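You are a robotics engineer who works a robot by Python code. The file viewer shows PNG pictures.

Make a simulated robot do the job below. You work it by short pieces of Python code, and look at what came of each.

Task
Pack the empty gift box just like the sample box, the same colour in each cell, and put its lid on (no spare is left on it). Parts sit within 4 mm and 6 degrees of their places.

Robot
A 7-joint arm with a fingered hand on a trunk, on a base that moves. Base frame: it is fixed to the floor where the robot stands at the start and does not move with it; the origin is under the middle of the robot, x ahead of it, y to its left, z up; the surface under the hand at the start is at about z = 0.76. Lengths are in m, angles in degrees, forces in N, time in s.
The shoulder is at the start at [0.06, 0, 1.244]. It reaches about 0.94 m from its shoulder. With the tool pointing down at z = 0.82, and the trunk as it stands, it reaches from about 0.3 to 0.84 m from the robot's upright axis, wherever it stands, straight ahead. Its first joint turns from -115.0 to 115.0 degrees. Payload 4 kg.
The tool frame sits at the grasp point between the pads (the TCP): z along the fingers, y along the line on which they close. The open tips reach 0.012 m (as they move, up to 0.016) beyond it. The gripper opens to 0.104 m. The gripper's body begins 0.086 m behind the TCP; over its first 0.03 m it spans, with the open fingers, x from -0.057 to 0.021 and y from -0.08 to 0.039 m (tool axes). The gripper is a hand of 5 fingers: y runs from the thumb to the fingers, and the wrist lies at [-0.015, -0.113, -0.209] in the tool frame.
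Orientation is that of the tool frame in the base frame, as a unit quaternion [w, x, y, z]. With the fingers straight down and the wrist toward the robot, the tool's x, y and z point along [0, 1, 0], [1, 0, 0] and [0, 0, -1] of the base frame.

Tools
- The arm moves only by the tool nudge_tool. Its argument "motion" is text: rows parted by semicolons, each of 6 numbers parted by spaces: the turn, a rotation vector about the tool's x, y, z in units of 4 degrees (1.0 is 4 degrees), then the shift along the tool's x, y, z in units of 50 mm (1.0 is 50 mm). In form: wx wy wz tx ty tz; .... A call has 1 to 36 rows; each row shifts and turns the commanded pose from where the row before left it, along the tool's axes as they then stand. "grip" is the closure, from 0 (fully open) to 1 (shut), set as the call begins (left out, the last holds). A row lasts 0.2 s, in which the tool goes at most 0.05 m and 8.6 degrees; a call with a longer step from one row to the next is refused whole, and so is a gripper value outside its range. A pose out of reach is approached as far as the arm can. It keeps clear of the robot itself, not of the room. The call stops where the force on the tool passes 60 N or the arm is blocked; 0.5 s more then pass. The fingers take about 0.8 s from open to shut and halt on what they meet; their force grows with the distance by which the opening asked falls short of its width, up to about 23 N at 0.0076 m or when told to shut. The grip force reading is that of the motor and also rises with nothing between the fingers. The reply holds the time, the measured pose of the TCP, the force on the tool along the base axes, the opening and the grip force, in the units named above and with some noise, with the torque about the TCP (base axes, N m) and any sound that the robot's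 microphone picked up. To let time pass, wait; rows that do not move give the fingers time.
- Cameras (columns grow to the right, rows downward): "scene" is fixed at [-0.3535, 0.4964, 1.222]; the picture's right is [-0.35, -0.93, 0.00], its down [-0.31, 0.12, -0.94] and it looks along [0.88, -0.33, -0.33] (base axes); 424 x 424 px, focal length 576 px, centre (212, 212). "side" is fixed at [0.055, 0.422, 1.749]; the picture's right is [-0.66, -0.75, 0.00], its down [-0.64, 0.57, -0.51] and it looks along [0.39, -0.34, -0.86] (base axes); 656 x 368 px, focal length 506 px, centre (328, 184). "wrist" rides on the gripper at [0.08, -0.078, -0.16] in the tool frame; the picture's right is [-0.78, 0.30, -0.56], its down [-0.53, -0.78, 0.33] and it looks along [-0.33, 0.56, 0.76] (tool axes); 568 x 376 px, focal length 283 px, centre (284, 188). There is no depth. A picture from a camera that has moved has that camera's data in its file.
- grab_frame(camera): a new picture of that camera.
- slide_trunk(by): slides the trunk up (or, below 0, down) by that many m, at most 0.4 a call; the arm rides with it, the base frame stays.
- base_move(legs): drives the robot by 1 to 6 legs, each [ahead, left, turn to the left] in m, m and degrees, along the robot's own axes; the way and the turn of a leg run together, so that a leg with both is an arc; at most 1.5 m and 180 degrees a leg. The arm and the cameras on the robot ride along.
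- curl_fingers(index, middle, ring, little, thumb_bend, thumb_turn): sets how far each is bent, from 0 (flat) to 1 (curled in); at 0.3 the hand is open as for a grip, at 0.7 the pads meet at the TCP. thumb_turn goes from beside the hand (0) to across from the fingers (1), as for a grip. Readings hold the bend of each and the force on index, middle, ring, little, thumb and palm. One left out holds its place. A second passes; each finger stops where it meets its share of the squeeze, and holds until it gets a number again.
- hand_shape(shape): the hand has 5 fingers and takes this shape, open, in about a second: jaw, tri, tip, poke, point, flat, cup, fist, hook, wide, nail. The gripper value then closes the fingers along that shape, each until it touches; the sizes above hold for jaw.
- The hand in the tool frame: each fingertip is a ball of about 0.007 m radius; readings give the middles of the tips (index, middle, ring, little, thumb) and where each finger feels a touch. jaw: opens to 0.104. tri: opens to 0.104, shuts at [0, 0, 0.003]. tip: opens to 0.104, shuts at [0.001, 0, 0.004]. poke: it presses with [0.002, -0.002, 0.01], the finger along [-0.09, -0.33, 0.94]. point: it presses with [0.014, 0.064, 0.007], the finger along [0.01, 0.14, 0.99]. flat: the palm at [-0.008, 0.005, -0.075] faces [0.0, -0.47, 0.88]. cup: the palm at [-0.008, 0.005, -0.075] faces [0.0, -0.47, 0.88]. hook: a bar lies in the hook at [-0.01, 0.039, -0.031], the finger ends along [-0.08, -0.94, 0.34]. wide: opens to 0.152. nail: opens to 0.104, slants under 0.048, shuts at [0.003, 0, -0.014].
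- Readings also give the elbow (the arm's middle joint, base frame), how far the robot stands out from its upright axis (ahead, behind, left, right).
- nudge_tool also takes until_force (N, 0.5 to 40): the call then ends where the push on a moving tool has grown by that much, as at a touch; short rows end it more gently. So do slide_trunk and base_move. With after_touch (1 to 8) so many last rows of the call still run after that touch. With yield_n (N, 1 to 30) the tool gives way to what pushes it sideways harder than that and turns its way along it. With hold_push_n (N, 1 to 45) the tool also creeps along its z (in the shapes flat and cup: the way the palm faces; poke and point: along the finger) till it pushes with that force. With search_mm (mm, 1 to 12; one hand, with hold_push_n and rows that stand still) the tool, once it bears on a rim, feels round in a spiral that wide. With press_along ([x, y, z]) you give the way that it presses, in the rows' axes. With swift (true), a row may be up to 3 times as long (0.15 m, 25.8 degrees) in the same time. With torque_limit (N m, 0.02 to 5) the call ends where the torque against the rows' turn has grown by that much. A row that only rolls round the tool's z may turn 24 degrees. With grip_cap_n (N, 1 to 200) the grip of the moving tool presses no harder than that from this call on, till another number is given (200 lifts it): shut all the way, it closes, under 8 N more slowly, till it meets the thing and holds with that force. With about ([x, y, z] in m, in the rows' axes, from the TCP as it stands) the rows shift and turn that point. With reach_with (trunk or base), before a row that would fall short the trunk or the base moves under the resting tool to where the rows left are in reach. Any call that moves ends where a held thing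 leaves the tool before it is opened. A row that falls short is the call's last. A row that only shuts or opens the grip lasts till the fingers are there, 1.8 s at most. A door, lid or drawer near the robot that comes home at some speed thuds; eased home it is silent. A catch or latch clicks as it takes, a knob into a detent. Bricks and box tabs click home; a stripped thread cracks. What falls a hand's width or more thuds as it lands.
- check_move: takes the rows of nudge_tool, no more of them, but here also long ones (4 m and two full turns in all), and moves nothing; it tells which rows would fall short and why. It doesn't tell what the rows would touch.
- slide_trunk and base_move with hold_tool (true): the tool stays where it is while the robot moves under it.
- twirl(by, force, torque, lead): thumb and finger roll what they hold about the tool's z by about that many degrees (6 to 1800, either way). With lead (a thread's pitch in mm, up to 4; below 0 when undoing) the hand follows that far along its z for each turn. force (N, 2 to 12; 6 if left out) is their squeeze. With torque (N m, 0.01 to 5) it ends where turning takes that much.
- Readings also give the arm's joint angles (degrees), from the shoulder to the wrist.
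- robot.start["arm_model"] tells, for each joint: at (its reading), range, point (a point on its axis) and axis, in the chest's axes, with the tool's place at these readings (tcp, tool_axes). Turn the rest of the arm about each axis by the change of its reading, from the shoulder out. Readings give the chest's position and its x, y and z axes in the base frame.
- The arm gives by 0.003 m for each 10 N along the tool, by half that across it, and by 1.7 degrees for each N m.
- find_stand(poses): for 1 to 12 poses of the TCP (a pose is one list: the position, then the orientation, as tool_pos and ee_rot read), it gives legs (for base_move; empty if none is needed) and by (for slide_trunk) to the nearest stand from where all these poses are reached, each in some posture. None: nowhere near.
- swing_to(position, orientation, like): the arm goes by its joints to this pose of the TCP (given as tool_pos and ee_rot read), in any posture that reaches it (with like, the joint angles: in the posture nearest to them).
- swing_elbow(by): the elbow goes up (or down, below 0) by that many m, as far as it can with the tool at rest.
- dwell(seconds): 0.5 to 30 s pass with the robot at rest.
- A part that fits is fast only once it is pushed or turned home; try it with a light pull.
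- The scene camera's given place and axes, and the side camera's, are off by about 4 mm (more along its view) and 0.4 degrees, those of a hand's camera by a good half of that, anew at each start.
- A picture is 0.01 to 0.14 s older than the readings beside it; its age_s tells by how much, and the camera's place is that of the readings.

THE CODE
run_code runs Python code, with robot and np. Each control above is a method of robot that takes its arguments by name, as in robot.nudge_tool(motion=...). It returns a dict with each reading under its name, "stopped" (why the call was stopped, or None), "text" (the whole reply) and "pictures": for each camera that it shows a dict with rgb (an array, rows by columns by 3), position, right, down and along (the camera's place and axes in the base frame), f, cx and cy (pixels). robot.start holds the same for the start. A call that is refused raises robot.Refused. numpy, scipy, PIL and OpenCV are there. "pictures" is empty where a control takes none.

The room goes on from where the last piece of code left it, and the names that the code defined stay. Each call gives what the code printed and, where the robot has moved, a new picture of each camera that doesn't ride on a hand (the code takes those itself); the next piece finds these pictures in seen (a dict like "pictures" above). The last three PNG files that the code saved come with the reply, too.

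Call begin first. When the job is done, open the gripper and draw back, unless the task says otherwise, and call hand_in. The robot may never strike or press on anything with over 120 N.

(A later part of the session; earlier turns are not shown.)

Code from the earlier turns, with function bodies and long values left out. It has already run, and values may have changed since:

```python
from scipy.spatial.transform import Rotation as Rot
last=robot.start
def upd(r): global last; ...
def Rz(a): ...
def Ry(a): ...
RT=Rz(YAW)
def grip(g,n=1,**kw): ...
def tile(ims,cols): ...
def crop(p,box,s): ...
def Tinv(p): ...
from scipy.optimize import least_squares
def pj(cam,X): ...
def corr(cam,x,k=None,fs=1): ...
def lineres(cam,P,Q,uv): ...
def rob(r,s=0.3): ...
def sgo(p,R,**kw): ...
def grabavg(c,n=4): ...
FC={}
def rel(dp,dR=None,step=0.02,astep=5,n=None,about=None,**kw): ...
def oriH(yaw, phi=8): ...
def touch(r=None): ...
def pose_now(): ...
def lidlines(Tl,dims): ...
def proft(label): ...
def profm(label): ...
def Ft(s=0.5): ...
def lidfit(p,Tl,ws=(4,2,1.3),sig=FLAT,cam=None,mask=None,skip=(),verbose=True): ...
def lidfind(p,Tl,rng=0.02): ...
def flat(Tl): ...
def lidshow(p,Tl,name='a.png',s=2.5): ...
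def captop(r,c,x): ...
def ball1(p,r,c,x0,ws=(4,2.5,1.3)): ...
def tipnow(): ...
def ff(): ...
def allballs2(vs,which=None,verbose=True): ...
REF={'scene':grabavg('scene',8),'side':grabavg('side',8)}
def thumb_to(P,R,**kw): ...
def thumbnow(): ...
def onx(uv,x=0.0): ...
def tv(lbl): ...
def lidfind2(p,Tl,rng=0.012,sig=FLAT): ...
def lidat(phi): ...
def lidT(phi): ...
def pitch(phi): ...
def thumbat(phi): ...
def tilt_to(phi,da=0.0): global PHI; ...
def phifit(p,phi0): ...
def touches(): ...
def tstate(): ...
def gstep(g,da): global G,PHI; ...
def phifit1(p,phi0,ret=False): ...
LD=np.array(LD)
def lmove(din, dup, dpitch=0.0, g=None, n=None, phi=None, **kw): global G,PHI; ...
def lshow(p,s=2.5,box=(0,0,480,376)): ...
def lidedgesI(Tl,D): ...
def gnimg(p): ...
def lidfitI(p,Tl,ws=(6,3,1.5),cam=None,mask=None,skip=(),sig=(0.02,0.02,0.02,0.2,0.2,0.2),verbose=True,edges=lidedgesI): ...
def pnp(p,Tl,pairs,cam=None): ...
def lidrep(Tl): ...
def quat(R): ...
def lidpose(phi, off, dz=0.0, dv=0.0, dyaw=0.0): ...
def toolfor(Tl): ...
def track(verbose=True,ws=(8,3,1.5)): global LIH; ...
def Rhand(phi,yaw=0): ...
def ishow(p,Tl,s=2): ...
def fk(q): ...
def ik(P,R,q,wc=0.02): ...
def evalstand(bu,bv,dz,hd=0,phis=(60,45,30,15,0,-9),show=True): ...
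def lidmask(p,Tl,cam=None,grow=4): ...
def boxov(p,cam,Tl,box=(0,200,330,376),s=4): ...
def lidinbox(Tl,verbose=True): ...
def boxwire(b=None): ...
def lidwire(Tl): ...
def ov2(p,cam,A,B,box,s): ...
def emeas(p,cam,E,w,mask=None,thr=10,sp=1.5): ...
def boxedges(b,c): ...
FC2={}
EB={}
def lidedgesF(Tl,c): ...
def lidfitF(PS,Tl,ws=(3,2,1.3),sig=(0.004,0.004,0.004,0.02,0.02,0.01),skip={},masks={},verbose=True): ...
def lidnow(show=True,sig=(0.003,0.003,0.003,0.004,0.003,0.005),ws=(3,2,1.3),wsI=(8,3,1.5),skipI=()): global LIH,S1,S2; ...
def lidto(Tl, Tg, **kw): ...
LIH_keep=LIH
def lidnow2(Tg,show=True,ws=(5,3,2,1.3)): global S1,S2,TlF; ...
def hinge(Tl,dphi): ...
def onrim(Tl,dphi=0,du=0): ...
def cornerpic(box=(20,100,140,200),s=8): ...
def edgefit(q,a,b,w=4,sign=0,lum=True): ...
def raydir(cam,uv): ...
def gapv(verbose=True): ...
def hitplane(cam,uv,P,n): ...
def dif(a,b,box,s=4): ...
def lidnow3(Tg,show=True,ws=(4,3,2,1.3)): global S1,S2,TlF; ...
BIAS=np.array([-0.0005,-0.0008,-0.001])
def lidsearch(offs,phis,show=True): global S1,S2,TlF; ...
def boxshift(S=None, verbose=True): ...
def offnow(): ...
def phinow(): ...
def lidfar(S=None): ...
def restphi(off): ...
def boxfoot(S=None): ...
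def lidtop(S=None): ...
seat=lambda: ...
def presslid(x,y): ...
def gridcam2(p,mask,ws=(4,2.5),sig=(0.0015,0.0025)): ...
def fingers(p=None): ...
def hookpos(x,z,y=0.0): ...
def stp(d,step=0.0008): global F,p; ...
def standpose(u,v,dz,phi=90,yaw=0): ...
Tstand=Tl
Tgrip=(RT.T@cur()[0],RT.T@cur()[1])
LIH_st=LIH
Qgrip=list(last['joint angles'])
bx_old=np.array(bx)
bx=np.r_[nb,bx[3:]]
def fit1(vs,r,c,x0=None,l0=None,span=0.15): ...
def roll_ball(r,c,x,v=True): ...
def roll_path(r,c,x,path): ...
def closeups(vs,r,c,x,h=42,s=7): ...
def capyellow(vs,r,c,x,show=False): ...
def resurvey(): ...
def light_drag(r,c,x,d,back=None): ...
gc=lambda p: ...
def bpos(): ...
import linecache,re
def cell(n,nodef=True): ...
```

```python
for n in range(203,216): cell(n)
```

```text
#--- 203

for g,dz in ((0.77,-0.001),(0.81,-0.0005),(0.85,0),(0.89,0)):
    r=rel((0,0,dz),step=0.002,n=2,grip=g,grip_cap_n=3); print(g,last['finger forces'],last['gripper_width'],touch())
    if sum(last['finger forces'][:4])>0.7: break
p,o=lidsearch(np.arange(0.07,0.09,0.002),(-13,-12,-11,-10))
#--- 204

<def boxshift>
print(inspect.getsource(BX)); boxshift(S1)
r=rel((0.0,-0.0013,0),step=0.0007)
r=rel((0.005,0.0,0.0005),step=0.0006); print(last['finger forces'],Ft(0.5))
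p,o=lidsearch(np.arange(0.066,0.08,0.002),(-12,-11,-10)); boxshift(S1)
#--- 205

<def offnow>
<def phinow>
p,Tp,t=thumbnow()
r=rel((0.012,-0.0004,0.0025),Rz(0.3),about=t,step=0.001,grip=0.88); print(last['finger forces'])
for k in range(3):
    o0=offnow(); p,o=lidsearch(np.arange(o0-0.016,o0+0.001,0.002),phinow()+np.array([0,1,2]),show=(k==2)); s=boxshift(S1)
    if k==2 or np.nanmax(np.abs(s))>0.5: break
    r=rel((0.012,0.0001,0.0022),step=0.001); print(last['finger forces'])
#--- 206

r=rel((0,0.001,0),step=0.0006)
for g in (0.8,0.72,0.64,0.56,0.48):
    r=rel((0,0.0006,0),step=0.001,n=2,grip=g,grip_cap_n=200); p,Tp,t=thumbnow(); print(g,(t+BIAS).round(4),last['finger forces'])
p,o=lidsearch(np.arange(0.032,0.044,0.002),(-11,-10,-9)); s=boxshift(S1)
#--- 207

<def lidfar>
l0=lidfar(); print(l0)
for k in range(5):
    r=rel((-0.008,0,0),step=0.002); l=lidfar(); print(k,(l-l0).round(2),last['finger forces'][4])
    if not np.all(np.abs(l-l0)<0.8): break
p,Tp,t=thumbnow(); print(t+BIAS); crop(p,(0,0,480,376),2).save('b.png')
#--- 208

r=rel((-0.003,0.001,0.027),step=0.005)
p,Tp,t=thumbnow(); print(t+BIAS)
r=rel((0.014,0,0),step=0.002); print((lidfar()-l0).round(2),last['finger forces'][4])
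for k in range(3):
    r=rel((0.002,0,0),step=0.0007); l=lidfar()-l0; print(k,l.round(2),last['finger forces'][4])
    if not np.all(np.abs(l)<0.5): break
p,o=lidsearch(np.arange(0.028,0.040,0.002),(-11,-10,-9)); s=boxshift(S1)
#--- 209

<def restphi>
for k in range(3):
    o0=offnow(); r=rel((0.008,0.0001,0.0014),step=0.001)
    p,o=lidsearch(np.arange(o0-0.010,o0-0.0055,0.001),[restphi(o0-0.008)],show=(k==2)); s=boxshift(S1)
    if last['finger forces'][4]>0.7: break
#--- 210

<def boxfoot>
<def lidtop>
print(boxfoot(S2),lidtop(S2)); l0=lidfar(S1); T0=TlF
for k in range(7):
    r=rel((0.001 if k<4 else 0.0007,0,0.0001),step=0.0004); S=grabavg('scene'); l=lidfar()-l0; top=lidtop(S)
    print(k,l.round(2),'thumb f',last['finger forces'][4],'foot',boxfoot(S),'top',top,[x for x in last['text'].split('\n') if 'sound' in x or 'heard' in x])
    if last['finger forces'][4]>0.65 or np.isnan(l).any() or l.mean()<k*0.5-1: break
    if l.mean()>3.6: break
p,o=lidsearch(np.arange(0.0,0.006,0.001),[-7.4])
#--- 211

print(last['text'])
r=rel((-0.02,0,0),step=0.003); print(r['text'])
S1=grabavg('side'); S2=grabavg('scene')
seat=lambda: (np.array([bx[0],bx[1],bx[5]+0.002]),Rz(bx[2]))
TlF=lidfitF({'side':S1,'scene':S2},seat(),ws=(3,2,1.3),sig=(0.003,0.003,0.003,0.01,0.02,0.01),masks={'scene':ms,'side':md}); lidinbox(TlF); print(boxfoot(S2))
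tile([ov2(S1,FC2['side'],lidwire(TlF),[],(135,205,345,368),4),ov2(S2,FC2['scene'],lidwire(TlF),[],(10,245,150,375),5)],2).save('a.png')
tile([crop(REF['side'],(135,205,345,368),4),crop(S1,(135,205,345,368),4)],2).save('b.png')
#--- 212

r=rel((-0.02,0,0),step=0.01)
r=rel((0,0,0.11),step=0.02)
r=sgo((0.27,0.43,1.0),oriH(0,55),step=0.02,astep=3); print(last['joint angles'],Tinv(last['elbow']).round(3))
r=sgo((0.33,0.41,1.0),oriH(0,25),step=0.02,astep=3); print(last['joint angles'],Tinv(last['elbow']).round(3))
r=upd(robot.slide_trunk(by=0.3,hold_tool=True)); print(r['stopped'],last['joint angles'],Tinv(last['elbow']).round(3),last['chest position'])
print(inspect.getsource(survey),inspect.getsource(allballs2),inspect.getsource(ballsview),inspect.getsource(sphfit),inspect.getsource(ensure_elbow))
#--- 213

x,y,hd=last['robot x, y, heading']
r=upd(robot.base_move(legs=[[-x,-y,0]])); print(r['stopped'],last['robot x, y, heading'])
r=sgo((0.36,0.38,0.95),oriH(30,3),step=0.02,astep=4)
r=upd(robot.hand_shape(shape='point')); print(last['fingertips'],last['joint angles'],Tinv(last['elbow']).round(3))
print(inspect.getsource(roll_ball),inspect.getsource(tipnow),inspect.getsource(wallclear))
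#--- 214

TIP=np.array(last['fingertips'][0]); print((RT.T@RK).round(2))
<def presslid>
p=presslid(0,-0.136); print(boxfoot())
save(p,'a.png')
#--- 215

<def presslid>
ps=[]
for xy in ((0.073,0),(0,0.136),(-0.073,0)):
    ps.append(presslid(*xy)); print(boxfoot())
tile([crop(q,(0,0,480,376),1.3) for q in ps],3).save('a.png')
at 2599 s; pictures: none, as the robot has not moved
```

```python
for n in range(216,224): cell(n)
```

```text
#--- 216

rel((0,0,0.05),step=0.02)
upd(robot.hand_shape(shape='tip')); grip(0.87,2)
<def gridcam2>
vs=[]
for pp,yaw in (((0.42,0.36,0.885),45),((0.42,0.43,0.885),45),((0.42,0.50,0.885),45),((0.38,0.50,0.885),50),((0.37,0.40,0.885),45)):
    sgo(pp,oriH(yaw,3),step=0.03); p=snap('t'); gridcam2(p,HMT); vs.append(p)
BF=allballs2(vs)
print({k:((BF[k][:2]-BF_ref[k][:2])*1000).round(1).tolist() for k in BF})
ballsview(vs[1],BF,s=3).save('a.png'); save(vs[0],'b.png')
#--- 217

Sdrop={'side':S1,'scene':S2}
sgo((0.45,0.30,0.98),oriH(20,3),step=0.03)
N1=grabavg('side'); N2=grabavg('scene')
tile([crop(q,(45,265,185,320),7) for q in (REF['scene'],S2,N2)],1).save('a.png')
tile([crop(q,(155,235,285,345),5) for q in (REF['side'],S1,N1)],3).save('b.png')
#--- 218

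upd(robot.hand_shape(shape='jaw')); grip(0.2,2,grip_cap_n=200); print(last['fingertips'])
RH=oriH(0.8,-30); FT=np.array(last['fingertips'])
<def fingers>
mid=(FT[0]+FT[1])/2
<def hookpos>
print(hookpos(0.0771+0.016,0.79),wallclear(hookpos(0.0771+0.016,0.79),RH))
sgo(hookpos(0.0771+0.018,0.90),RH,step=0.03,astep=4); print(last['joint angles'])
sgo(hookpos(0.0771+0.018,0.835),RH,step=0.015)
p,F=fingers(); print((F*1000).round(1)); save(p,'a.png')
#--- 219

r=rel((-0.002,0,-0.0445),step=0.004,until_force=2.5)
p,F=fingers(); print((F*1000).round(1),last['finger forces'])
r=rel((0.087-F[:2,0].min(),0,0.788-F[:2,2].mean()),step=0.001)
for k in range(8):
    p,F=fingers(); f=last['finger forces']; print((F[:2]*1000).round(1).tolist(),f)
    if max(f[:4])>0.25 or F[:2,0].min()<0.0838: break
    rel((-0.0007,0,0),step=0.0004)
save(p,'a.png'); print(boxfoot())
#--- 220

for k in range(3):
    rel((-0.0006,0,0),step=0.0003); f=last['finger forces']; print(f)
    if max(f[:4])>0.2: break
ims=[]
for k in range(4):
    rel((0,0,0.003),step=0.0007); p,F=fingers(); S=grabavg('scene'); print((F[:2]*1000).round(1).tolist(),last['finger forces'],boxfoot(S)); ims.append(crop(S,(25,235,245,360),3))
    if max(last['finger forces'][:4])>1.5: break
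tile(ims,2).save('a.png'); save(p,'b.png')
#--- 221

ims=[]
<def stp>
stp((0,0,0.012)); stp((0,0,0.008)); stp((-0.0015,0,0.006)); stp((-0.005,0,0.001))
tile(ims,2).save('a.png'); save(p,'b.png')
#--- 222

ims=[]
stp((-0.018,0,0),step=0.0012); stp((-0.018,0,0),step=0.0012)
rel((0.006,0,0.002),step=0.002); rel((0,0,0.05),step=0.015)
sgo((0.50,0.28,0.98),oriH(0,0),step=0.03,astep=4)
ms0,md0=ms.copy(),md.copy(); ms[:]=False; md[:]=False
p,o=lidsearch(np.arange(0.036,0.056,0.002),(-11,-10)); boxshift(S1)
#--- 223

for nm,uv,z in (('tray FR',(488,440),0.778),('tray NR',(313,726),0.778),('rack FL',(572,490),0.778),('rack FR',(735,594),0.778),('plate NL',(455,290),0.766),('plate N',(700,447),0.766),('plate N2',(880,553),0.766)):
    print(nm,hitplane(p['cam'],np.array(uv)/2.5,np.array([0,0,z]),np.array([0,0,1.])).round(3))
ms[:]=ms0; md[:]=md0; Tlid=TlF
mv=RT@np.array([-0.10,0.0,0]); r=upd(robot.base_move(legs=[[mv[0],mv[1],0]])); print(r['stopped'],last['robot x, y, heading'])
r=upd(robot.slide_trunk(by=-0.30,hold_tool=True)); print(r['stopped'],last['joint angles'],last['chest position'])
grip(0.48,2)
r=sgo((0.30,0.43,1.0),oriH(0.8,45),step=0.03,astep=4); print(last['joint angles'],Tinv(last['elbow']).round(3))
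r=sgo((0.22,0.435,0.95),oriH(0.8,72),step=0.03,astep=3); print(last['joint angles'],Tinv(last['elbow']).round(3))
at 2599 s; pictures: none, as the robot has not moved
```

```python
sgo((0.42,0.30,0.98),oriH(30,5),step=0.03,astep=4)
r=sgo((0.42,0.20,1.08),oriH(20,5),step=0.03,astep=4); print(last['joint angles'])
A=grabavg('side',6); B=grabavg('scene',6)
tile([crop(A,(415,15,575,140),6),crop(A,(140,210,330,360),5)],2).save('a.png')
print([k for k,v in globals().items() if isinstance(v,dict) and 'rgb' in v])
```

```text
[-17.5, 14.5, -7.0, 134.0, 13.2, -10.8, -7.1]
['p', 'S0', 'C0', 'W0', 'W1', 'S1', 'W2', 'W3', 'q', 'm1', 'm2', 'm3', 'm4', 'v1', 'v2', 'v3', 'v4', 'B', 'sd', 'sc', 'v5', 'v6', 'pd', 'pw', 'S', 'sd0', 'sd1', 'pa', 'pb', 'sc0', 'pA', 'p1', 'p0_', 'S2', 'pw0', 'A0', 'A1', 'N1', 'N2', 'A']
at 2603 s; pictures: scene, side, a.png
```

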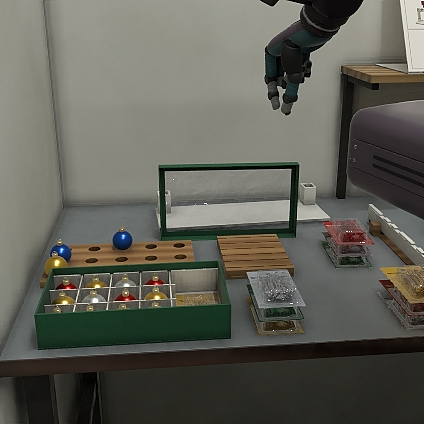

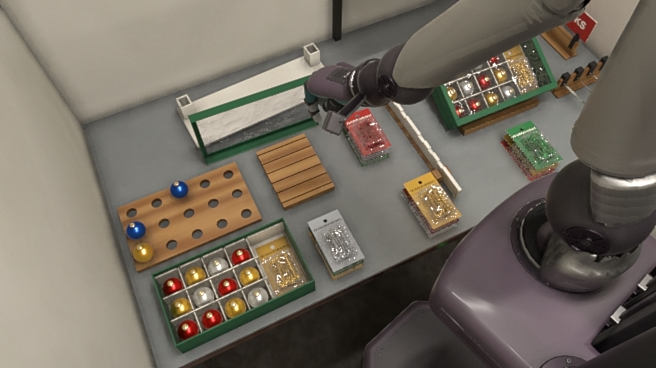

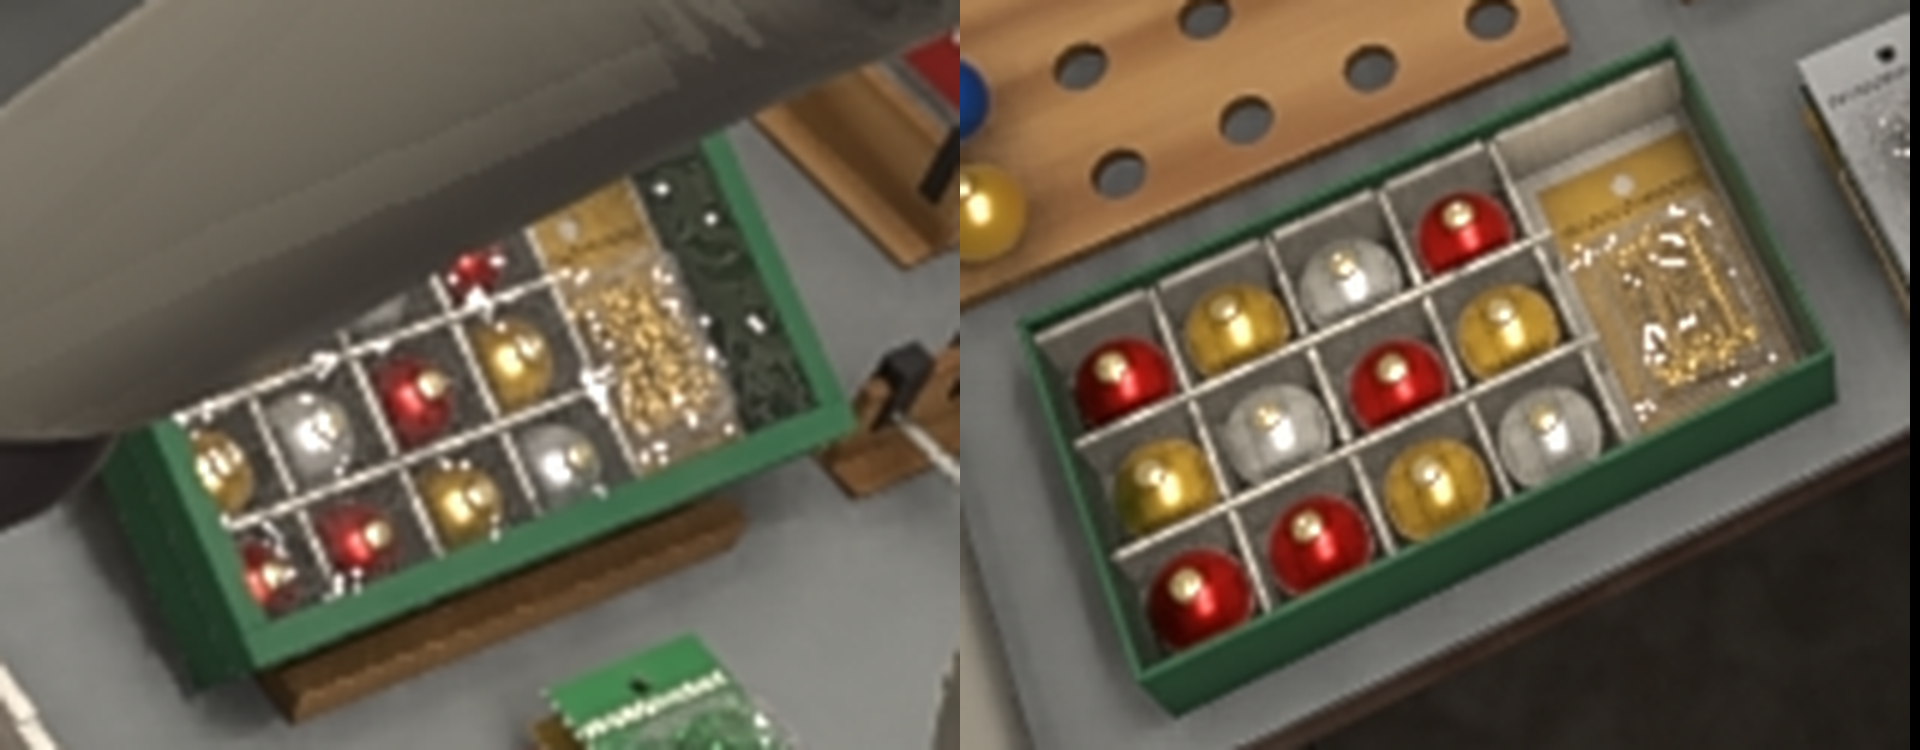

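```python
REF_old=dict(REF); FC2_old=dict(FC2); EB_old=dict(EB)
for c,q in (('side',A),('scene',B)):
    for nm,im,b in (('old/old',REF_old[c],bx_old),('new/oldbx',q,bx_old),('new/newbx',q,bx)):
        E=boxedges(b,c); M=emeas(im,FC2_old[c],E,2.0)
        print(c,nm,{k:(len(uv),round(float(np.median(s0*lineres(FC2_old[c],*E[k][:2],uv))-EB_old[c]),2)) for k,uv,s0 in M})
REF['side']=A; REF['scene']=B
for c in ('side','scene'):
    x=np.zeros(7); E=boxedges(bx,c)
    for w in (2.5,1.5):
        M=emeas(REF[c],corr(FC[c],x[:6]),E,w)
        f=lambda x:np.concatenate([rob(s0*lineres(corr(FC[c],x[:6]),*E[k][:2],uv)-x[6])*(0.3 if k=='nb' else 1)/1.5 for k,uv,s0 in M]+[x[:3]/0.0015,x[3:6]/0.002,[x[6]/0.5]])
        x=least_squares(f,x,x_scale='jac').x
    FC2[c]=corr(FC[c],x[:6]); EB[c]=x[6]
    print(c,(x[:3]*1000).round(2),np.degrees(x[3:6]).round(3),'bias %.2f (old %.2f)'%(x[6],EB_old[c]),{k:(len(uv),round(float(np.median(s0*lineres(FC2[c],*E[k][:2],uv))-x[6]),2)) for k,uv,s0 in M})
    print('   px shift at box corners',(pj(FC2[c],np.array([E['f'][0],E['f'][1],E['l'][1]]))-pj(FC2_old[c],np.array([E['f'][0],E['f'][1],E['l'][1]]))).round(2).tolist())
```

```text
side old/old {'f': (95, -0.05), 'l': (51, 0.17), 'r': (47, 0.14), 'nl': (6, -1.34), 'nr': (6, -1.11), 'nb': (98, -1.46)}
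side new/oldbx {'f': (95, -0.22), 'l': (51, 0.44), 'r': (47, 0.08), 'nl': (6, -1.13), 'nr': (6, -1.23), 'nb': (98, -1.28)}
side new/newbx {'f': (96, 0.05), 'l': (51, 0.17), 'r': (47, 0.34), 'nl': (6, -1.57), 'nr': (6, -1.1), 'nb': (98, -1.63)}
scene old/old {'f': (112, -0.08), 'l': (33, 0.33), 'r': (30, 0.99), 'nl': (22, -0.25), 'nr': (22, -0.31), 'nb': (128, -0.3)}
scene new/oldbx {'f': (112, -0.17), 'l': (33, 0.61), 'r': (30, 0.48), 'nl': (22, 0.19), 'nr': (22, -0.45), 'nb': (128, -0.19)}
scene new/newbx {'f': (112, 0.0), 'l': (33, 0.28), 'r': (30, 0.76), 'nl': (22, -0.37), 'nr': (22, -0.08), 'nb': (129, -0.43)}
side [ 0.02 -0.    0.34] [ 0.013  0.006 -0.014] bias 0.28 (old 0.18) {'f': (96, -0.05), 'l': (51, 0.16), 'r': (47, 0.14), 'nl': (4, -1.46), 'nr': (6, -1.28), 'nb': (50, -1.63)}
   px shift at box corners [[0.07, -0.05], [0.06, -0.06], [0.09, -0.06]]
scene [0.04 0.38 0.11] [ 0.003  0.003 -0.03 ] bias -0.31 (old -0.33) {'f': (112, -0.07), 'l': (33, 0.38), 'r': (29, 0.44), 'nl': (22, -0.23), 'nr': (22, -0.23), 'nb': (129, -0.37)}
   px shift at box corners [[0.13, -0.07], [0.13, -0.08], [0.14, -0.08]]
at 2603 s; pictures: none, as the robot has not moved
```

```python
upd(robot.hand_shape(shape='jaw')); grip(0.2,2,grip_cap_n=200)
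Rg=RT@Tgrip[1]
r=sgo((0.50,0.25,1.10),Rg,step=0.03,astep=4); print(last['joint angles'])
r=upd(robot.swing_to(position=last['tool_pos'],orientation=last['ee_rot'],like=[-50.,60.,-55.,110.,140.,0.,-84.])); print(r['stopped'],last['joint angles'],Tinv(last['tool_pos']).round(3),Tinv(last['elbow']).round(3))
r=sgo(Tgrip[0]+[-0.01,0,0.11],Rg,step=0.025,astep=3); print(last['joint angles'],Tinv(last['elbow']).round(3))
r=sgo(Tgrip[0]+[0,0,0.07],Rg,step=0.015,astep=3); print(last['joint angles'],Qgrip)
p,Tp=pose_now(); ishow(p,Tstand).save('a.png')
```

```text
[-40.2, 25.1, -25.1, 121.5, 40.5, -16.6, -17.0]
None [-74.1, 48.5, -70.9, 121.4, 129.6, 20.9, -86.1] [0.501 0.25  1.102] [0.062 0.276 1.472]
[-47.1, 71.4, -59.2, 92.9, 135.4, 25.8, -82.1] [0.212 0.309 1.349]
[-45.9, 78.4, -59.2, 89.4, 142.0, 27.1, -83.1] [-45.8, 90.3, -59.9, 84.4, 153.0, 28.1, -84.2]
at 2614 s; pictures: scene, side, a.png
```

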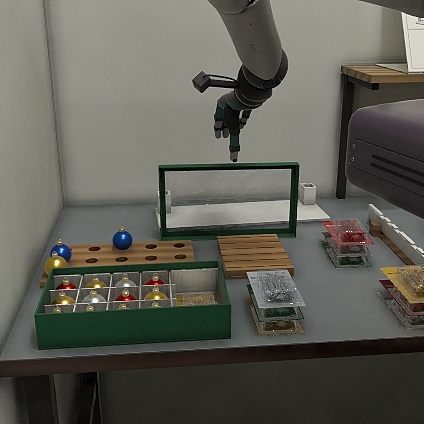

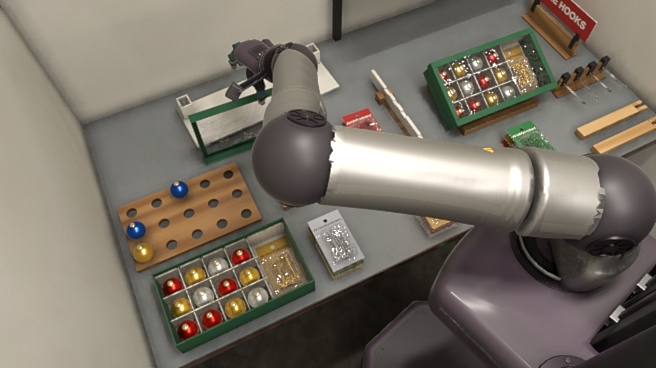

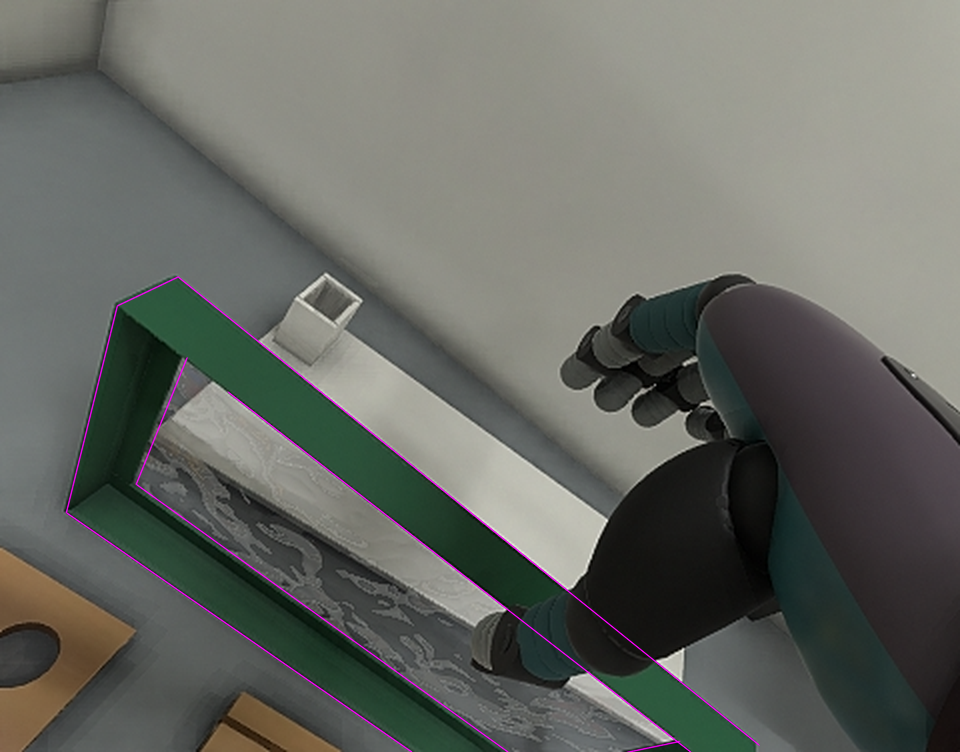

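```python
r=sgo(Tgrip[0]+[0,0,0.03],Rg,step=0.008,astep=2,until_force=2.5); print(last['finger forces'])
r=sgo(Tgrip[0],Rg,step=0.005,astep=2,until_force=2.5); print(last['finger forces'],last['joint angles'])
LIH=LIH_st; p,Tp,Tl=track()
print('target in hand',(LIH_st[0]*1000).round(1),Rot.from_matrix(np.array([[0,0,1],[1,0,0],[0,1,0]])@LIH_st[1]).as_rotvec(degrees=True).round(1))
print('keep',(LIH_keep[0]*1000).round(1),Rot.from_matrix(np.array([[0,0,1],[1,0,0],[0,1,0]])@LIH_keep[1]).as_rotvec(degrees=True).round(1))
ishow(p,Tl).save('a.png')
```

```text
[0.0, 0.0, 0.0, 0.1, 0.0, 0.1]
[0.1, 0.0, 0.0, 0.1, 0.0, 0.0] [-46.1, 90.1, -59.9, 84.7, 153.6, 28.2, -84.9]
  fitI [ 0.2 -2.2 -0. ] [0.25 0.36 0.06] {'nt': (56, -0.03), 'nb': (50, -0.02), 'lb': (55, -0.09), 'fb': (84, 0.03), 'nl': (12, 0.38), 'wf': (63, 0.02), 'wl': (10, 1.47), 'wr': (20, -0.1)}
  lid c [0.668  0.2504 0.8402] long axis [0.027 1.    0.   ] phi 89.8 bbox [0.642 0.107 0.76 ] [0.672 0.395 0.921]
  in hand [ -5.4 -14.2  49. ] [12.1 15.5 -1.7] f [0.1, 0.0, 0.0, 0.0, 0.1, 0.0] TCP [0.667 0.256 0.891]
target in hand [ -3.2 -13.7  48.9] [11.8 15.2 -1.8]
keep [ -3.4 -13.3  48.5] [ 8.1 15.  -0.4]
at 2619 s; pictures: scene, side, a.png
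```

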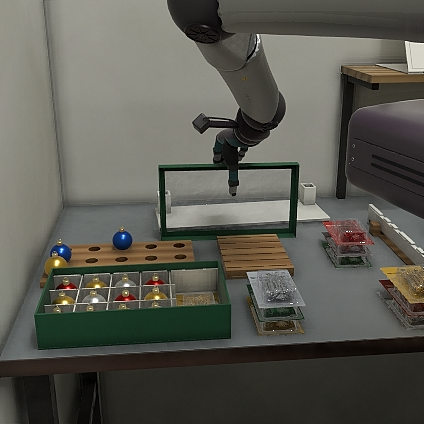

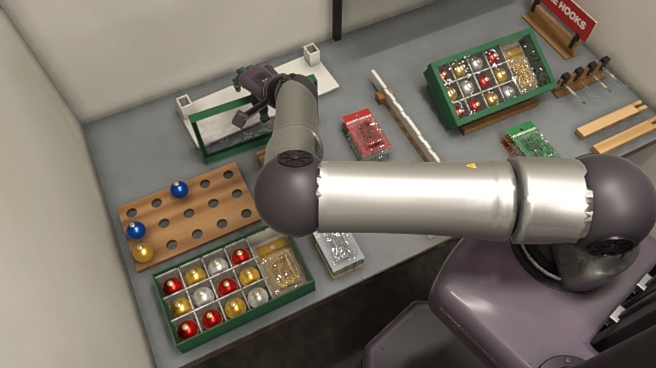

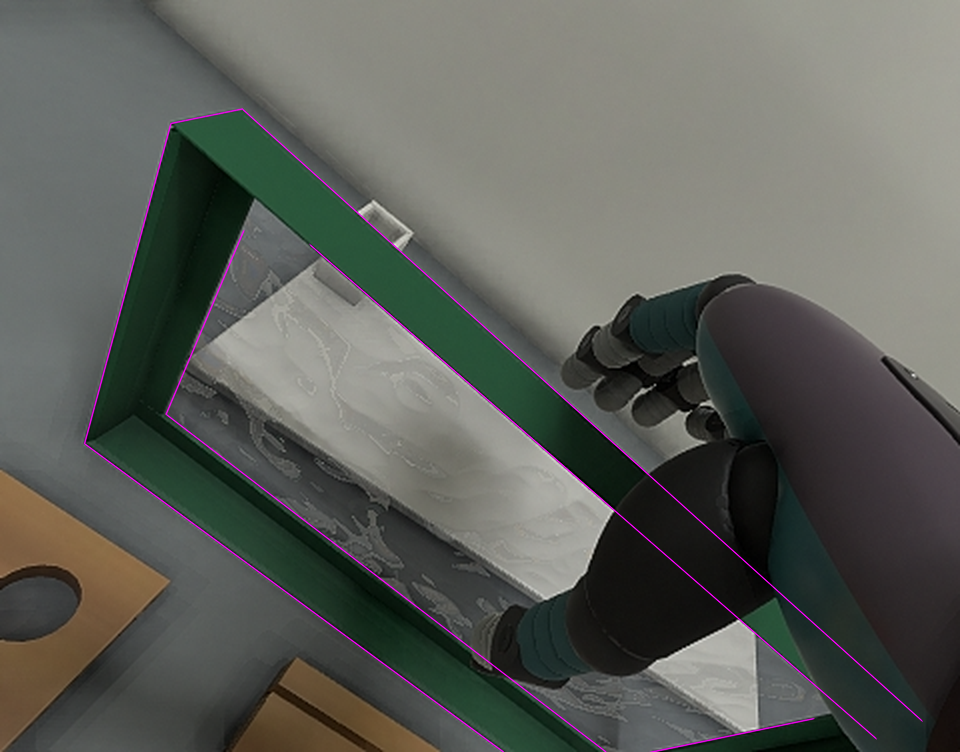

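```python
rel((0.0003,-0.002,0),step=0.001)
for g in (0.5,0.7,0.8,0.9):
    grip(g,2,grip_cap_n=10); p,Tp,Tl=track(verbose=(g>0.75))
grip(0.95,2); p,Tp,Tl=track()
grip(1.0,3,grip_cap_n=10); p,Tp,Tl=track(); print(touch())
rel((0,0,0.008),step=0.002); p,Tp,Tl=track()
rel((0,0,0.04),step=0.006); p,Tp,Tl=track()
ishow(p,Tl).save('a.png')
```

```text
fitI [-0. -0. -0.] [ 0.  0. -0.] {'nt': (57, -0.03), 'nb': (55, -0.03), 'lb': (55, -0.08), 'fb': (85, 0.04), 'nl': (12, 0.36), 'wf': (73, -0.03), 'wl': (7, 1.49), 'wr': (21, -0.08)}
  lid c [0.6675 0.2495 0.8399] long axis [ 0.028  1.    -0.001] phi 89.8 bbox [0.641 0.106 0.759] [0.672 0.394 0.921]
  in hand [ -3.4 -14.2  49.1] [12.1 15.6 -1.7] f [0.0, 0.0, 0.0, 0.1, 0.1, 0.0] TCP [0.667 0.253 0.891]
  fitI [0. 0. 0.] [-0.  0.  0.] {'nt': (57, -0.04), 'nb': (56, -0.02), 'lb': (55, -0.08), 'fb': (85, 0.04), 'nl': (12, 0.34), 'wf': (70, -0.01), 'wl': (9, 1.53), 'wr': (21, -0.13)}
  lid c [0.6675 0.2495 0.8399] long axis [ 0.028  1.    -0.001] phi 89.8 bbox [0.641 0.106 0.759] [0.672 0.394 0.921]
  in hand [ -3.4 -14.1  49.1] [12.1 15.6 -1.7] f [0.0, 0.0, 0.1, 0.0, 0.1, 0.1] TCP [0.667 0.253 0.891]
  fitI [-1.3  0.7  4. ] [-6.48 -3.67  0.16] {'nt': (57, -0.09), 'nb': (48, 0.01), 'lb': (52, -0.05), 'fb': (101, 0.12), 'nl': (14, 0.42), 'wf': (58, -0.33), 'wl': (4, 1.57), 'wr': (30, -0.23)}
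  lid c [0.6716 0.25   0.8414] long axis [-0.085  0.996 -0.002] phi 86.2 bbox [0.632 0.105 0.759] [0.689 0.393 0.922]
  in hand [-3.6 -9.9 48.9] [ 5.6 11.9 -1.1] f [0.1, 0.1, 0.1, 0.1, 0.2, 0.1] TCP [0.667 0.253 0.891]
  fitI [ 0.2 -0.1 -0.1] [1.2  1.21 0.  ] {'nt': (57, -0.06), 'nb': (47, 0.03), 'lb': (53, -0.05), 'fb': (97, 0.13), 'nl': (13, 0.39), 'wf': (61, -0.29), 'wl': (4, 1.61), 'wr': (31, -0.2)}
  lid c [0.6715 0.25   0.8411] long axis [-0.064  0.998 -0.001] phi 87.4 bbox [0.637 0.105 0.76 ] [0.684 0.393 0.922]
  in hand [ -3.7 -10.   49. ] [ 6.8 13.1 -1.1] f [4.9, 1.7, 0.2, 0.4, 7.1, 0.0] TCP [0.667 0.253 0.891]
['touch: [[0.0059, 0.003, 0.0022], [-0.0106, 0.0012, 0.0025], -, -, [-0.0005, 0.0001, 0.0031]]']
  fitI [ 0.2  0.2 -0.1] [0.1  0.08 0.04] {'nt': (57, 0.04), 'nb': (48, -0.08), 'lb': (53, -0.11), 'fb': (97, -0.02), 'nl': (13, 0.48), 'wf': (65, -0.28), 'wl': (5, 1.54), 'wr': (31, 0.04)}
  lid c [0.672  0.251  0.8478] long axis [-0.063  0.998  0.   ] phi 87.4 bbox [0.637 0.106 0.766] [0.685 0.395 0.928]
  in hand [ -3.5 -10.1  49.2] [ 6.9 13.2 -1.1] f [4.8, 2.1, 0.3, 0.3, 7.3, 0.1] TCP [0.668 0.254 0.898]
  fitI [ 0.   0.1 -0.1] [0.43 0.01 0.15] {'nt': (57, -0.06), 'nb': (48, -0.01), 'lb': (53, -0.02), 'fb': (96, 0.11), 'nl': (13, 0.53), 'wf': (48, -0.33), 'wr': (32, -0.17)}
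  lid c [0.6719 0.2514 0.8889] long axis [-0.055  0.998  0.004] phi 87.4 bbox [0.638 0.106 0.807] [0.683 0.395 0.97 ]
  in hand [ -3.3 -10.2  49.2] [ 7.4 13.2 -1. ] f [4.8, 1.8, 0.7, 0.1, 7.5, 0.1] TCP [0.668 0.254 0.939]
at 2634 s; pictures: scene, side, a.png
```

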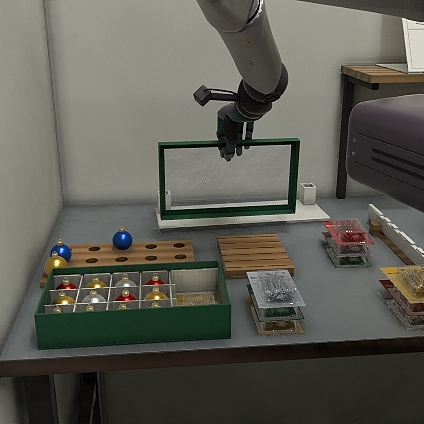

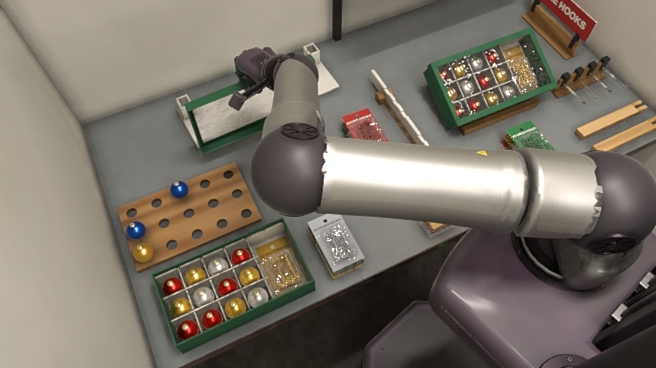

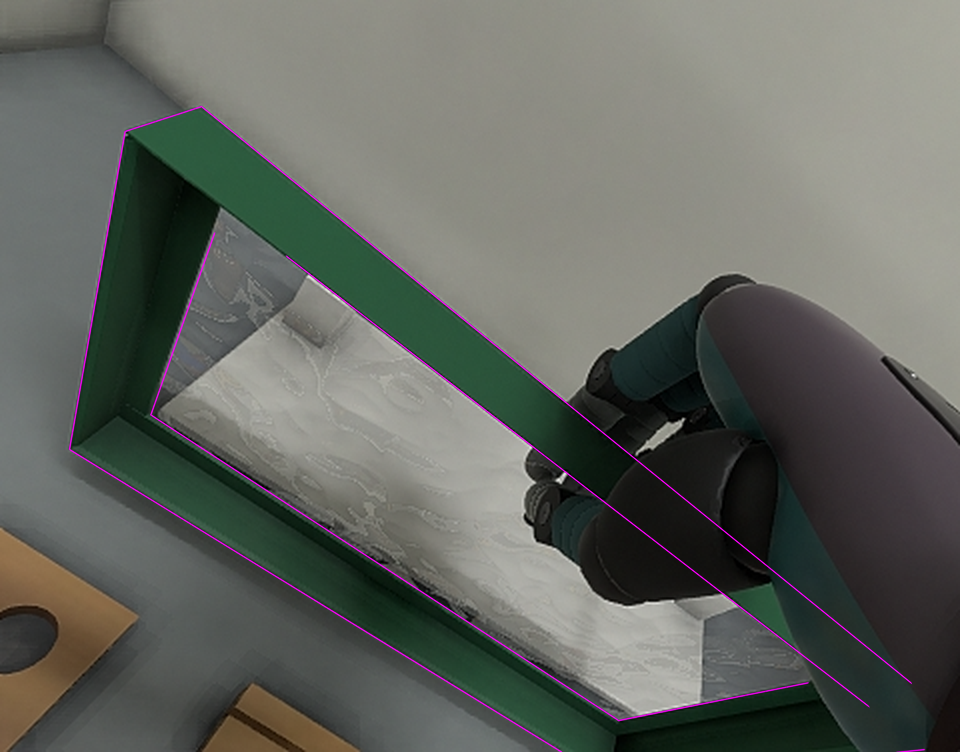

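```python
Tt=toolfor(standpose(0.62,0.25,0.09,87)); r=sgo(Tt[0],RT@Tt[1],step=0.015,astep=2); p,Tp,Tl=track(False)
Tt=toolfor(standpose(0.58,0.25,0.11,80)); r=sgo(Tt[0],RT@Tt[1],step=0.015,astep=2); p,Tp,Tl=track(); print(last['joint angles'])
mv=RT@np.array([-0.10,0.0,0]); r=upd(robot.base_move(legs=[[mv[0],mv[1],0]])); print(r['stopped'],last['robot x, y, heading'])
p,Tp,Tl=track()
r=upd(robot.slide_trunk(by=-0.30,hold_tool=True)); print(r['stopped'],last['joint angles'],last['chest position'],Tinv(last['elbow']).round(3))
p,Tp,Tl=track(); ishow(p,Tl).save('a.png')
```

```text
fitI [ 0.2  0.1 -0.7] [-0.53  0.18 -0.09] {'nt': (57, 0.08), 'nb': (48, -0.16), 'lb': (54, -0.09), 'fb': (96, 0.28), 'nl': (13, 0.51), 'wf': (91, -0.46), 'wl': (6, 1.68), 'wr': (31, -0.05)}
  lid c [0.566  0.2512 0.9492] long axis [-0.011  1.    -0.002] phi 79.8 bbox [0.529 0.107 0.866] [0.582 0.395 1.029]
  in hand [ -2.9 -10.8  49.6] [ 7.  13.5 -1.1] f [4.7, 1.6, 0.6, 0.1, 7.1, 0.0] TCP [0.556 0.254 0.999]
[-71.9, 88.0, -70.6, 113.5, 160.4, 32.5, -79.6]
None [-0.0937, 0.0238, 0.0]
  fitI [-0.6 -0.3 -0.1] [-0.07 -0.17  0.06] {'nt': (58, 0.03), 'nb': (47, -0.1), 'lb': (51, -0.06), 'fb': (96, 0.3), 'nl': (13, 0.33), 'wf': (67, -0.66), 'wr': (32, -0.1)}
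  lid c [0.4673 0.2513 0.9498] long axis [-0.012  1.    -0.002] phi 79.6 bbox [0.429 0.107 0.866] [0.484 0.395 1.029]
  in hand [ -3.2 -10.8  48.9] [ 6.9 13.3 -1. ] f [4.6, 1.7, 0.6, 0.2, 7.1, 0.0] TCP [0.457 0.254 0.999]
None [-75.4, 45.2, -78.6, 113.1, 115.1, 14.9, -73.7] [-0.0951, 0.0262, 1.0405] [-0.046  0.264  1.287]
  fitI [ 0.6  0.5 -0.3] [0.36 0.78 0.04] {'nt': (58, -0.05), 'nb': (49, -0.01), 'lb': (49, -0.05), 'fb': (95, 0.34), 'nl': (13, 0.36), 'wf': (66, -0.84), 'wr': (32, -0.17)}
  lid c [0.4673 0.252  0.9496] long axis [-0.006  1.     0.   ] phi 80.4 bbox [0.431 0.108 0.866] [0.482 0.396 1.029]
  in hand [ -2.7 -11.2  49.5] [ 7.3 14.1 -1. ] f [5.4, 1.2, 0.6, 0.2, 7.7, 0.1] TCP [0.457 0.254 0.999]
at 2644 s; pictures: scene, side, a.png
```

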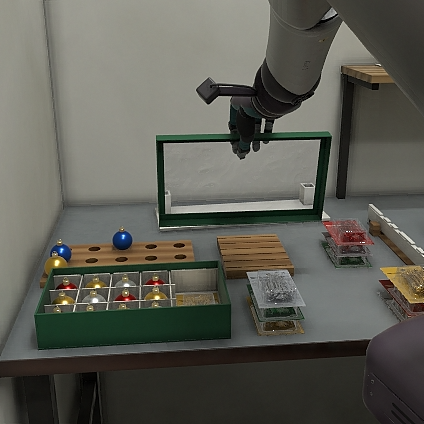

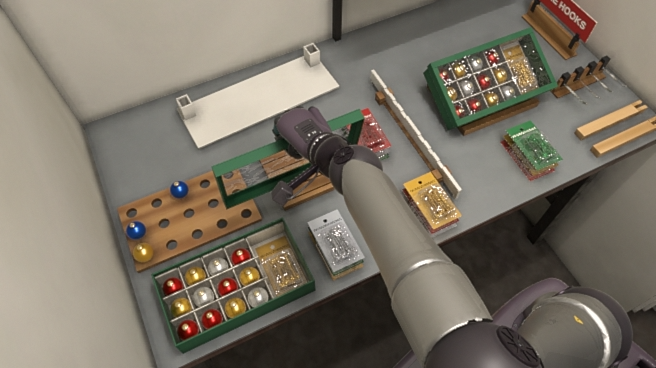

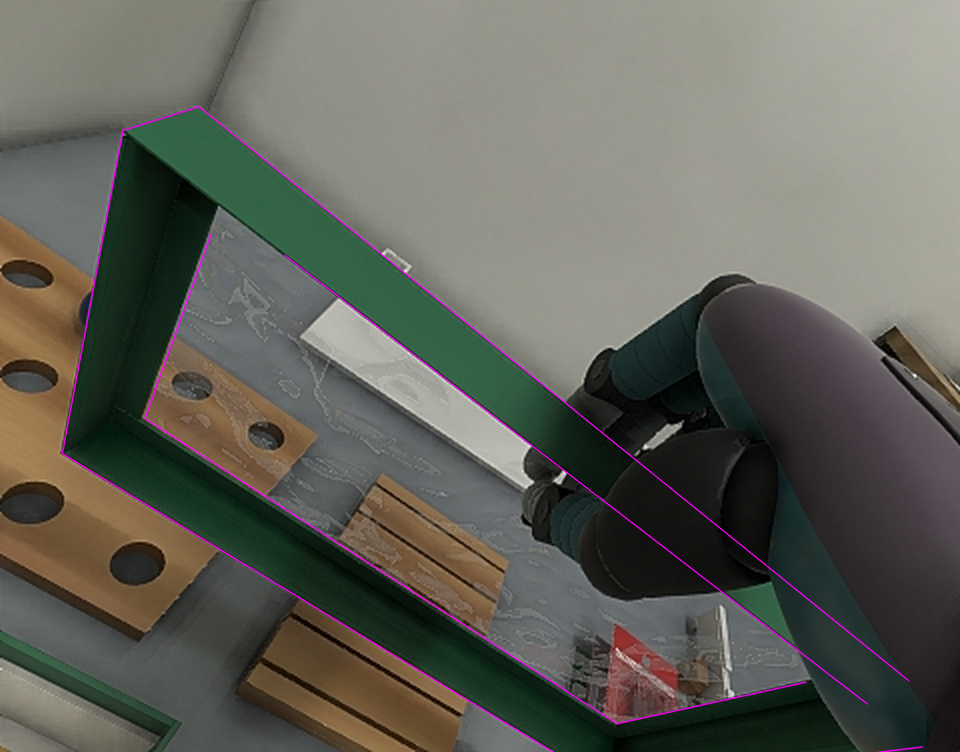

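```python
r=upd(robot.slide_trunk(by=-0.10,hold_tool=True)); print(r['stopped'],last['joint angles'],last['chest position'],Tinv(last['elbow']).round(3))
p,Tp,Tl=track(False)
OFF=0.042
for phi,dz in ((55,0.06),(42,0.04),(30,0.03)):
    Tt=toolfor(lidpose(phi,OFF,dz=dz)); r=sgo(Tt[0],RT@Tt[1],step=0.015,astep=2.5)
    p,Tp,Tl=track(); print(last['joint angles'],Tinv(last['elbow']).round(3),last['chest position'])
ishow(p,Tl).save('a.png')
```

```text
None [-53.6, 11.0, -40.8, 105.9, 119.2, -17.5, -104.0] [-0.0956, 0.0242, 0.9452] [-0.018  0.077  1.288]
  fitI [ 1.7  0.7 -0.3] [ 0.73  1.24 -0.4 ] {'nt': (58, 0.13), 'nb': (48, -0.25), 'lb': (55, -0.02), 'fb': (61, 0.72), 'nl': (12, 0.12), 'wf': (57, -0.72), 'wr': (29, 0.01)}
  lid c [0.3483 0.4346 0.9561] long axis [0.001 1.    0.003] phi 56.0 bbox [0.285 0.291 0.877] [0.393 0.578 1.023]
  in hand [ -2.1 -11.6  51. ] [ 8.  15.1 -1.3] f [5.6, 1.9, 0.6, 0.0, 8.4, 0.1] TCP [0.317 0.436 0.998]
[-85.1, 25.1, -36.0, 106.9, 85.1, -55.9, -52.2] [-0.072  0.159  1.258] [-0.0954, 0.0258, 0.9423]
  fitI [ 0.2  0.1 -0.1] [ 0.12  0.22 -0.05] {'nt': (58, 0.16), 'nb': (48, -0.26), 'lb': (55, -0.04), 'fb': (43, 0.48), 'nl': (12, 0.22), 'wf': (52, -0.53), 'wr': (30, 0.13)}
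  lid c [0.3315 0.4352 0.9262] long axis [-0.016  1.     0.001] phi 42.3 bbox [0.255 0.29  0.856] [0.393 0.58  0.981]
  in hand [ -2.  -11.7  51.2] [ 8.2 15.3 -1.4] f [5.6, 1.9, 0.6, 0.2, 8.6, 0.0] TCP [0.291 0.436 0.96 ]
[-90.0, 37.5, -37.2, 112.3, 77.1, -68.2, -33.2] [-0.098  0.218  1.219] [-0.0961, 0.0256, 0.9429]
  fitI [0. 0. 0.] [-0.01  0.    0.03] {'nt': (57, 0.12), 'nb': (48, -0.12), 'lb': (55, -0.03), 'fb': (57, 0.6), 'nl': (12, 0.22), 'wf': (55, -0.61), 'wr': (30, 0.07)}
  lid c [0.3202 0.4349 0.9083] long axis [-0.013  1.     0.   ] phi 29.8 bbox [0.238 0.29  0.849] [0.392 0.579 0.948]
  in hand [ -2.  -11.7  51.2] [ 8.1 15.3 -1.3] f [5.7, 1.8, 0.6, 0.2, 8.7, 0.0] TCP [0.273 0.436 0.932]
[-91.2, 50.7, -36.1, 111.9, 78.2, -80.4, -23.3] [-0.118  0.272  1.163] [-0.0961, 0.0257, 0.9429]
at 2659 s; pictures: scene, side, a.png
```

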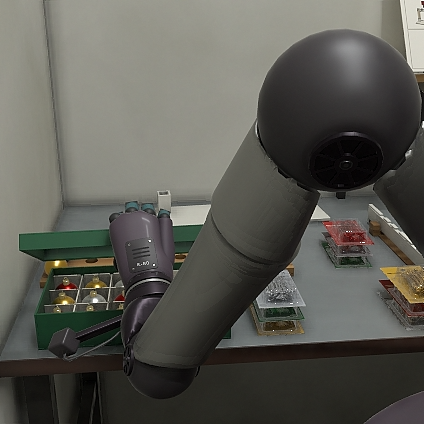

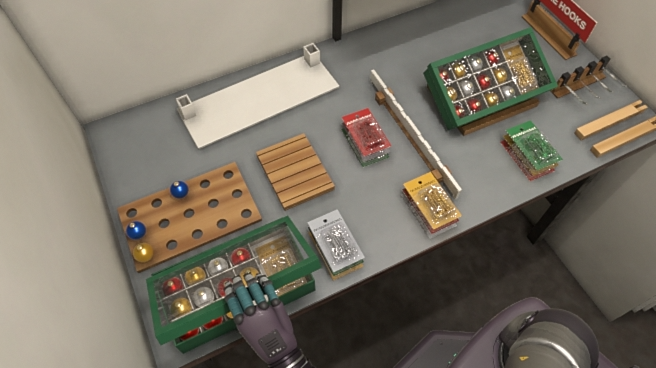

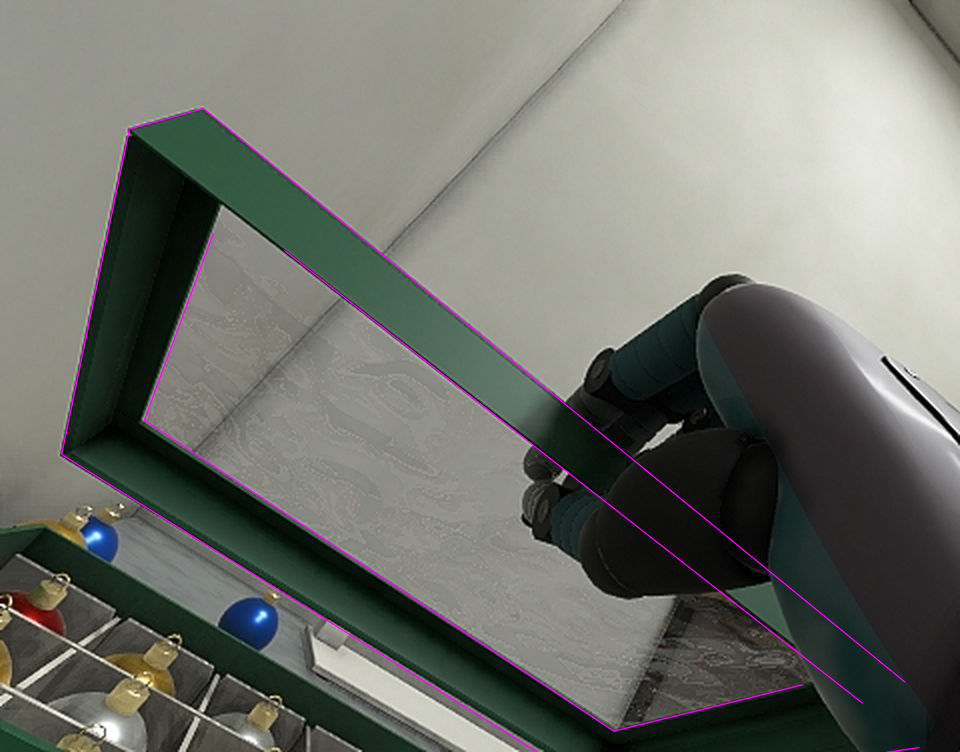

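```python
def lidpose(phi,off,dz=0.0,dv=0.0,dyaw=0.0):
    Rb=Rz(bx[2]+dyaw); R=Rb@Ry(phi)
    B=np.array([bx[0],bx[1],bx[5]+dz])+Rb@np.array([LD[0]-off,dv,0])
    return (B-R@np.array([LD[0],0,-LD[2]]),R)
def onrim(Tl,dphi=0,du=0):
    o=lidinbox(Tl,False); phi=np.degrees(np.arctan2(-Tl[1][2,0],Tl[1][2,2]))
    yaw=np.degrees(np.arctan2(-Tl[1][0,1],Tl[1][1,1]))-bx[2]
    return lidpose(phi+dphi,-(o['FL'][0]+o['FR'][0])/2000-du,dz=0,dv=(o['FL'][1]+o['FR'][1])/2000,dyaw=yaw)
OFF=0.043
for phi,dz in ((21,0.025),(13,0.022)):
    Tt=toolfor(lidpose(phi,OFF,dz=dz)); r=sgo(Tt[0],RT@Tt[1],step=0.01,astep=1.5)
    p,Tp,Tl=track(False); print(last['joint angles'],Tinv(last['elbow']).round(3))
if last['joint angles'][5]<-104:
    rel((0,0,0.008)); upd(robot.swing_elbow(by=-0.04)); print(last['joint angles'],Tinv(last['elbow']).round(3))
print(BIAS)
p,Tp,Tl,TlF=lidnow(ws=(4,3,2,1.3))
```

```text
[-92.3, 60.9, -35.9, 109.7, 81.6, -88.0, -18.3] [-0.136  0.306  1.113]
[-91.3, 70.3, -35.4, 105.6, 84.7, -95.4, -15.0] [-0.137  0.33   1.063]
[-0.0005 -0.0008 -0.001 ]
  fitF [-1.3 -0.7 -0.8] [0.05 0.09 0.07]
     side {'f': (103, -0.18), 'l': (51, -0.65), 'r': (47, -0.74), 'nb': (39, -0.93), 'wf': (69, 0.22), 'wn': (15, 0.78)}
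     scene {'f': (21, 0.77), 'l': (22, 0.22), 'nl': (11, -0.05), 'nb': (54, -0.08)}
  in hand [ -1.8 -11.1  51.2] [ 8.  15.  -1.1] f [5.6, 2.0, 0.5, 0.3, 8.7, 0.0] q6 -95.4
  corners {'FL': [-43.7, -0.7, 21.7], 'FR': [-42.0, -0.7, 22.0], 'NL': [-39.9, -1.6, 56.6], 'NR': [-38.2, -1.6, 56.9]}
  corners {'FL': [-45.4, -1.3, 21.2], 'FR': [-43.4, -1.3, 21.2], 'NL': [-41.5, -2.4, 56.4], 'NR': [-39.5, -2.4, 56.4]}
at 2664 s; pictures: scene, side, a.png, b.png
```

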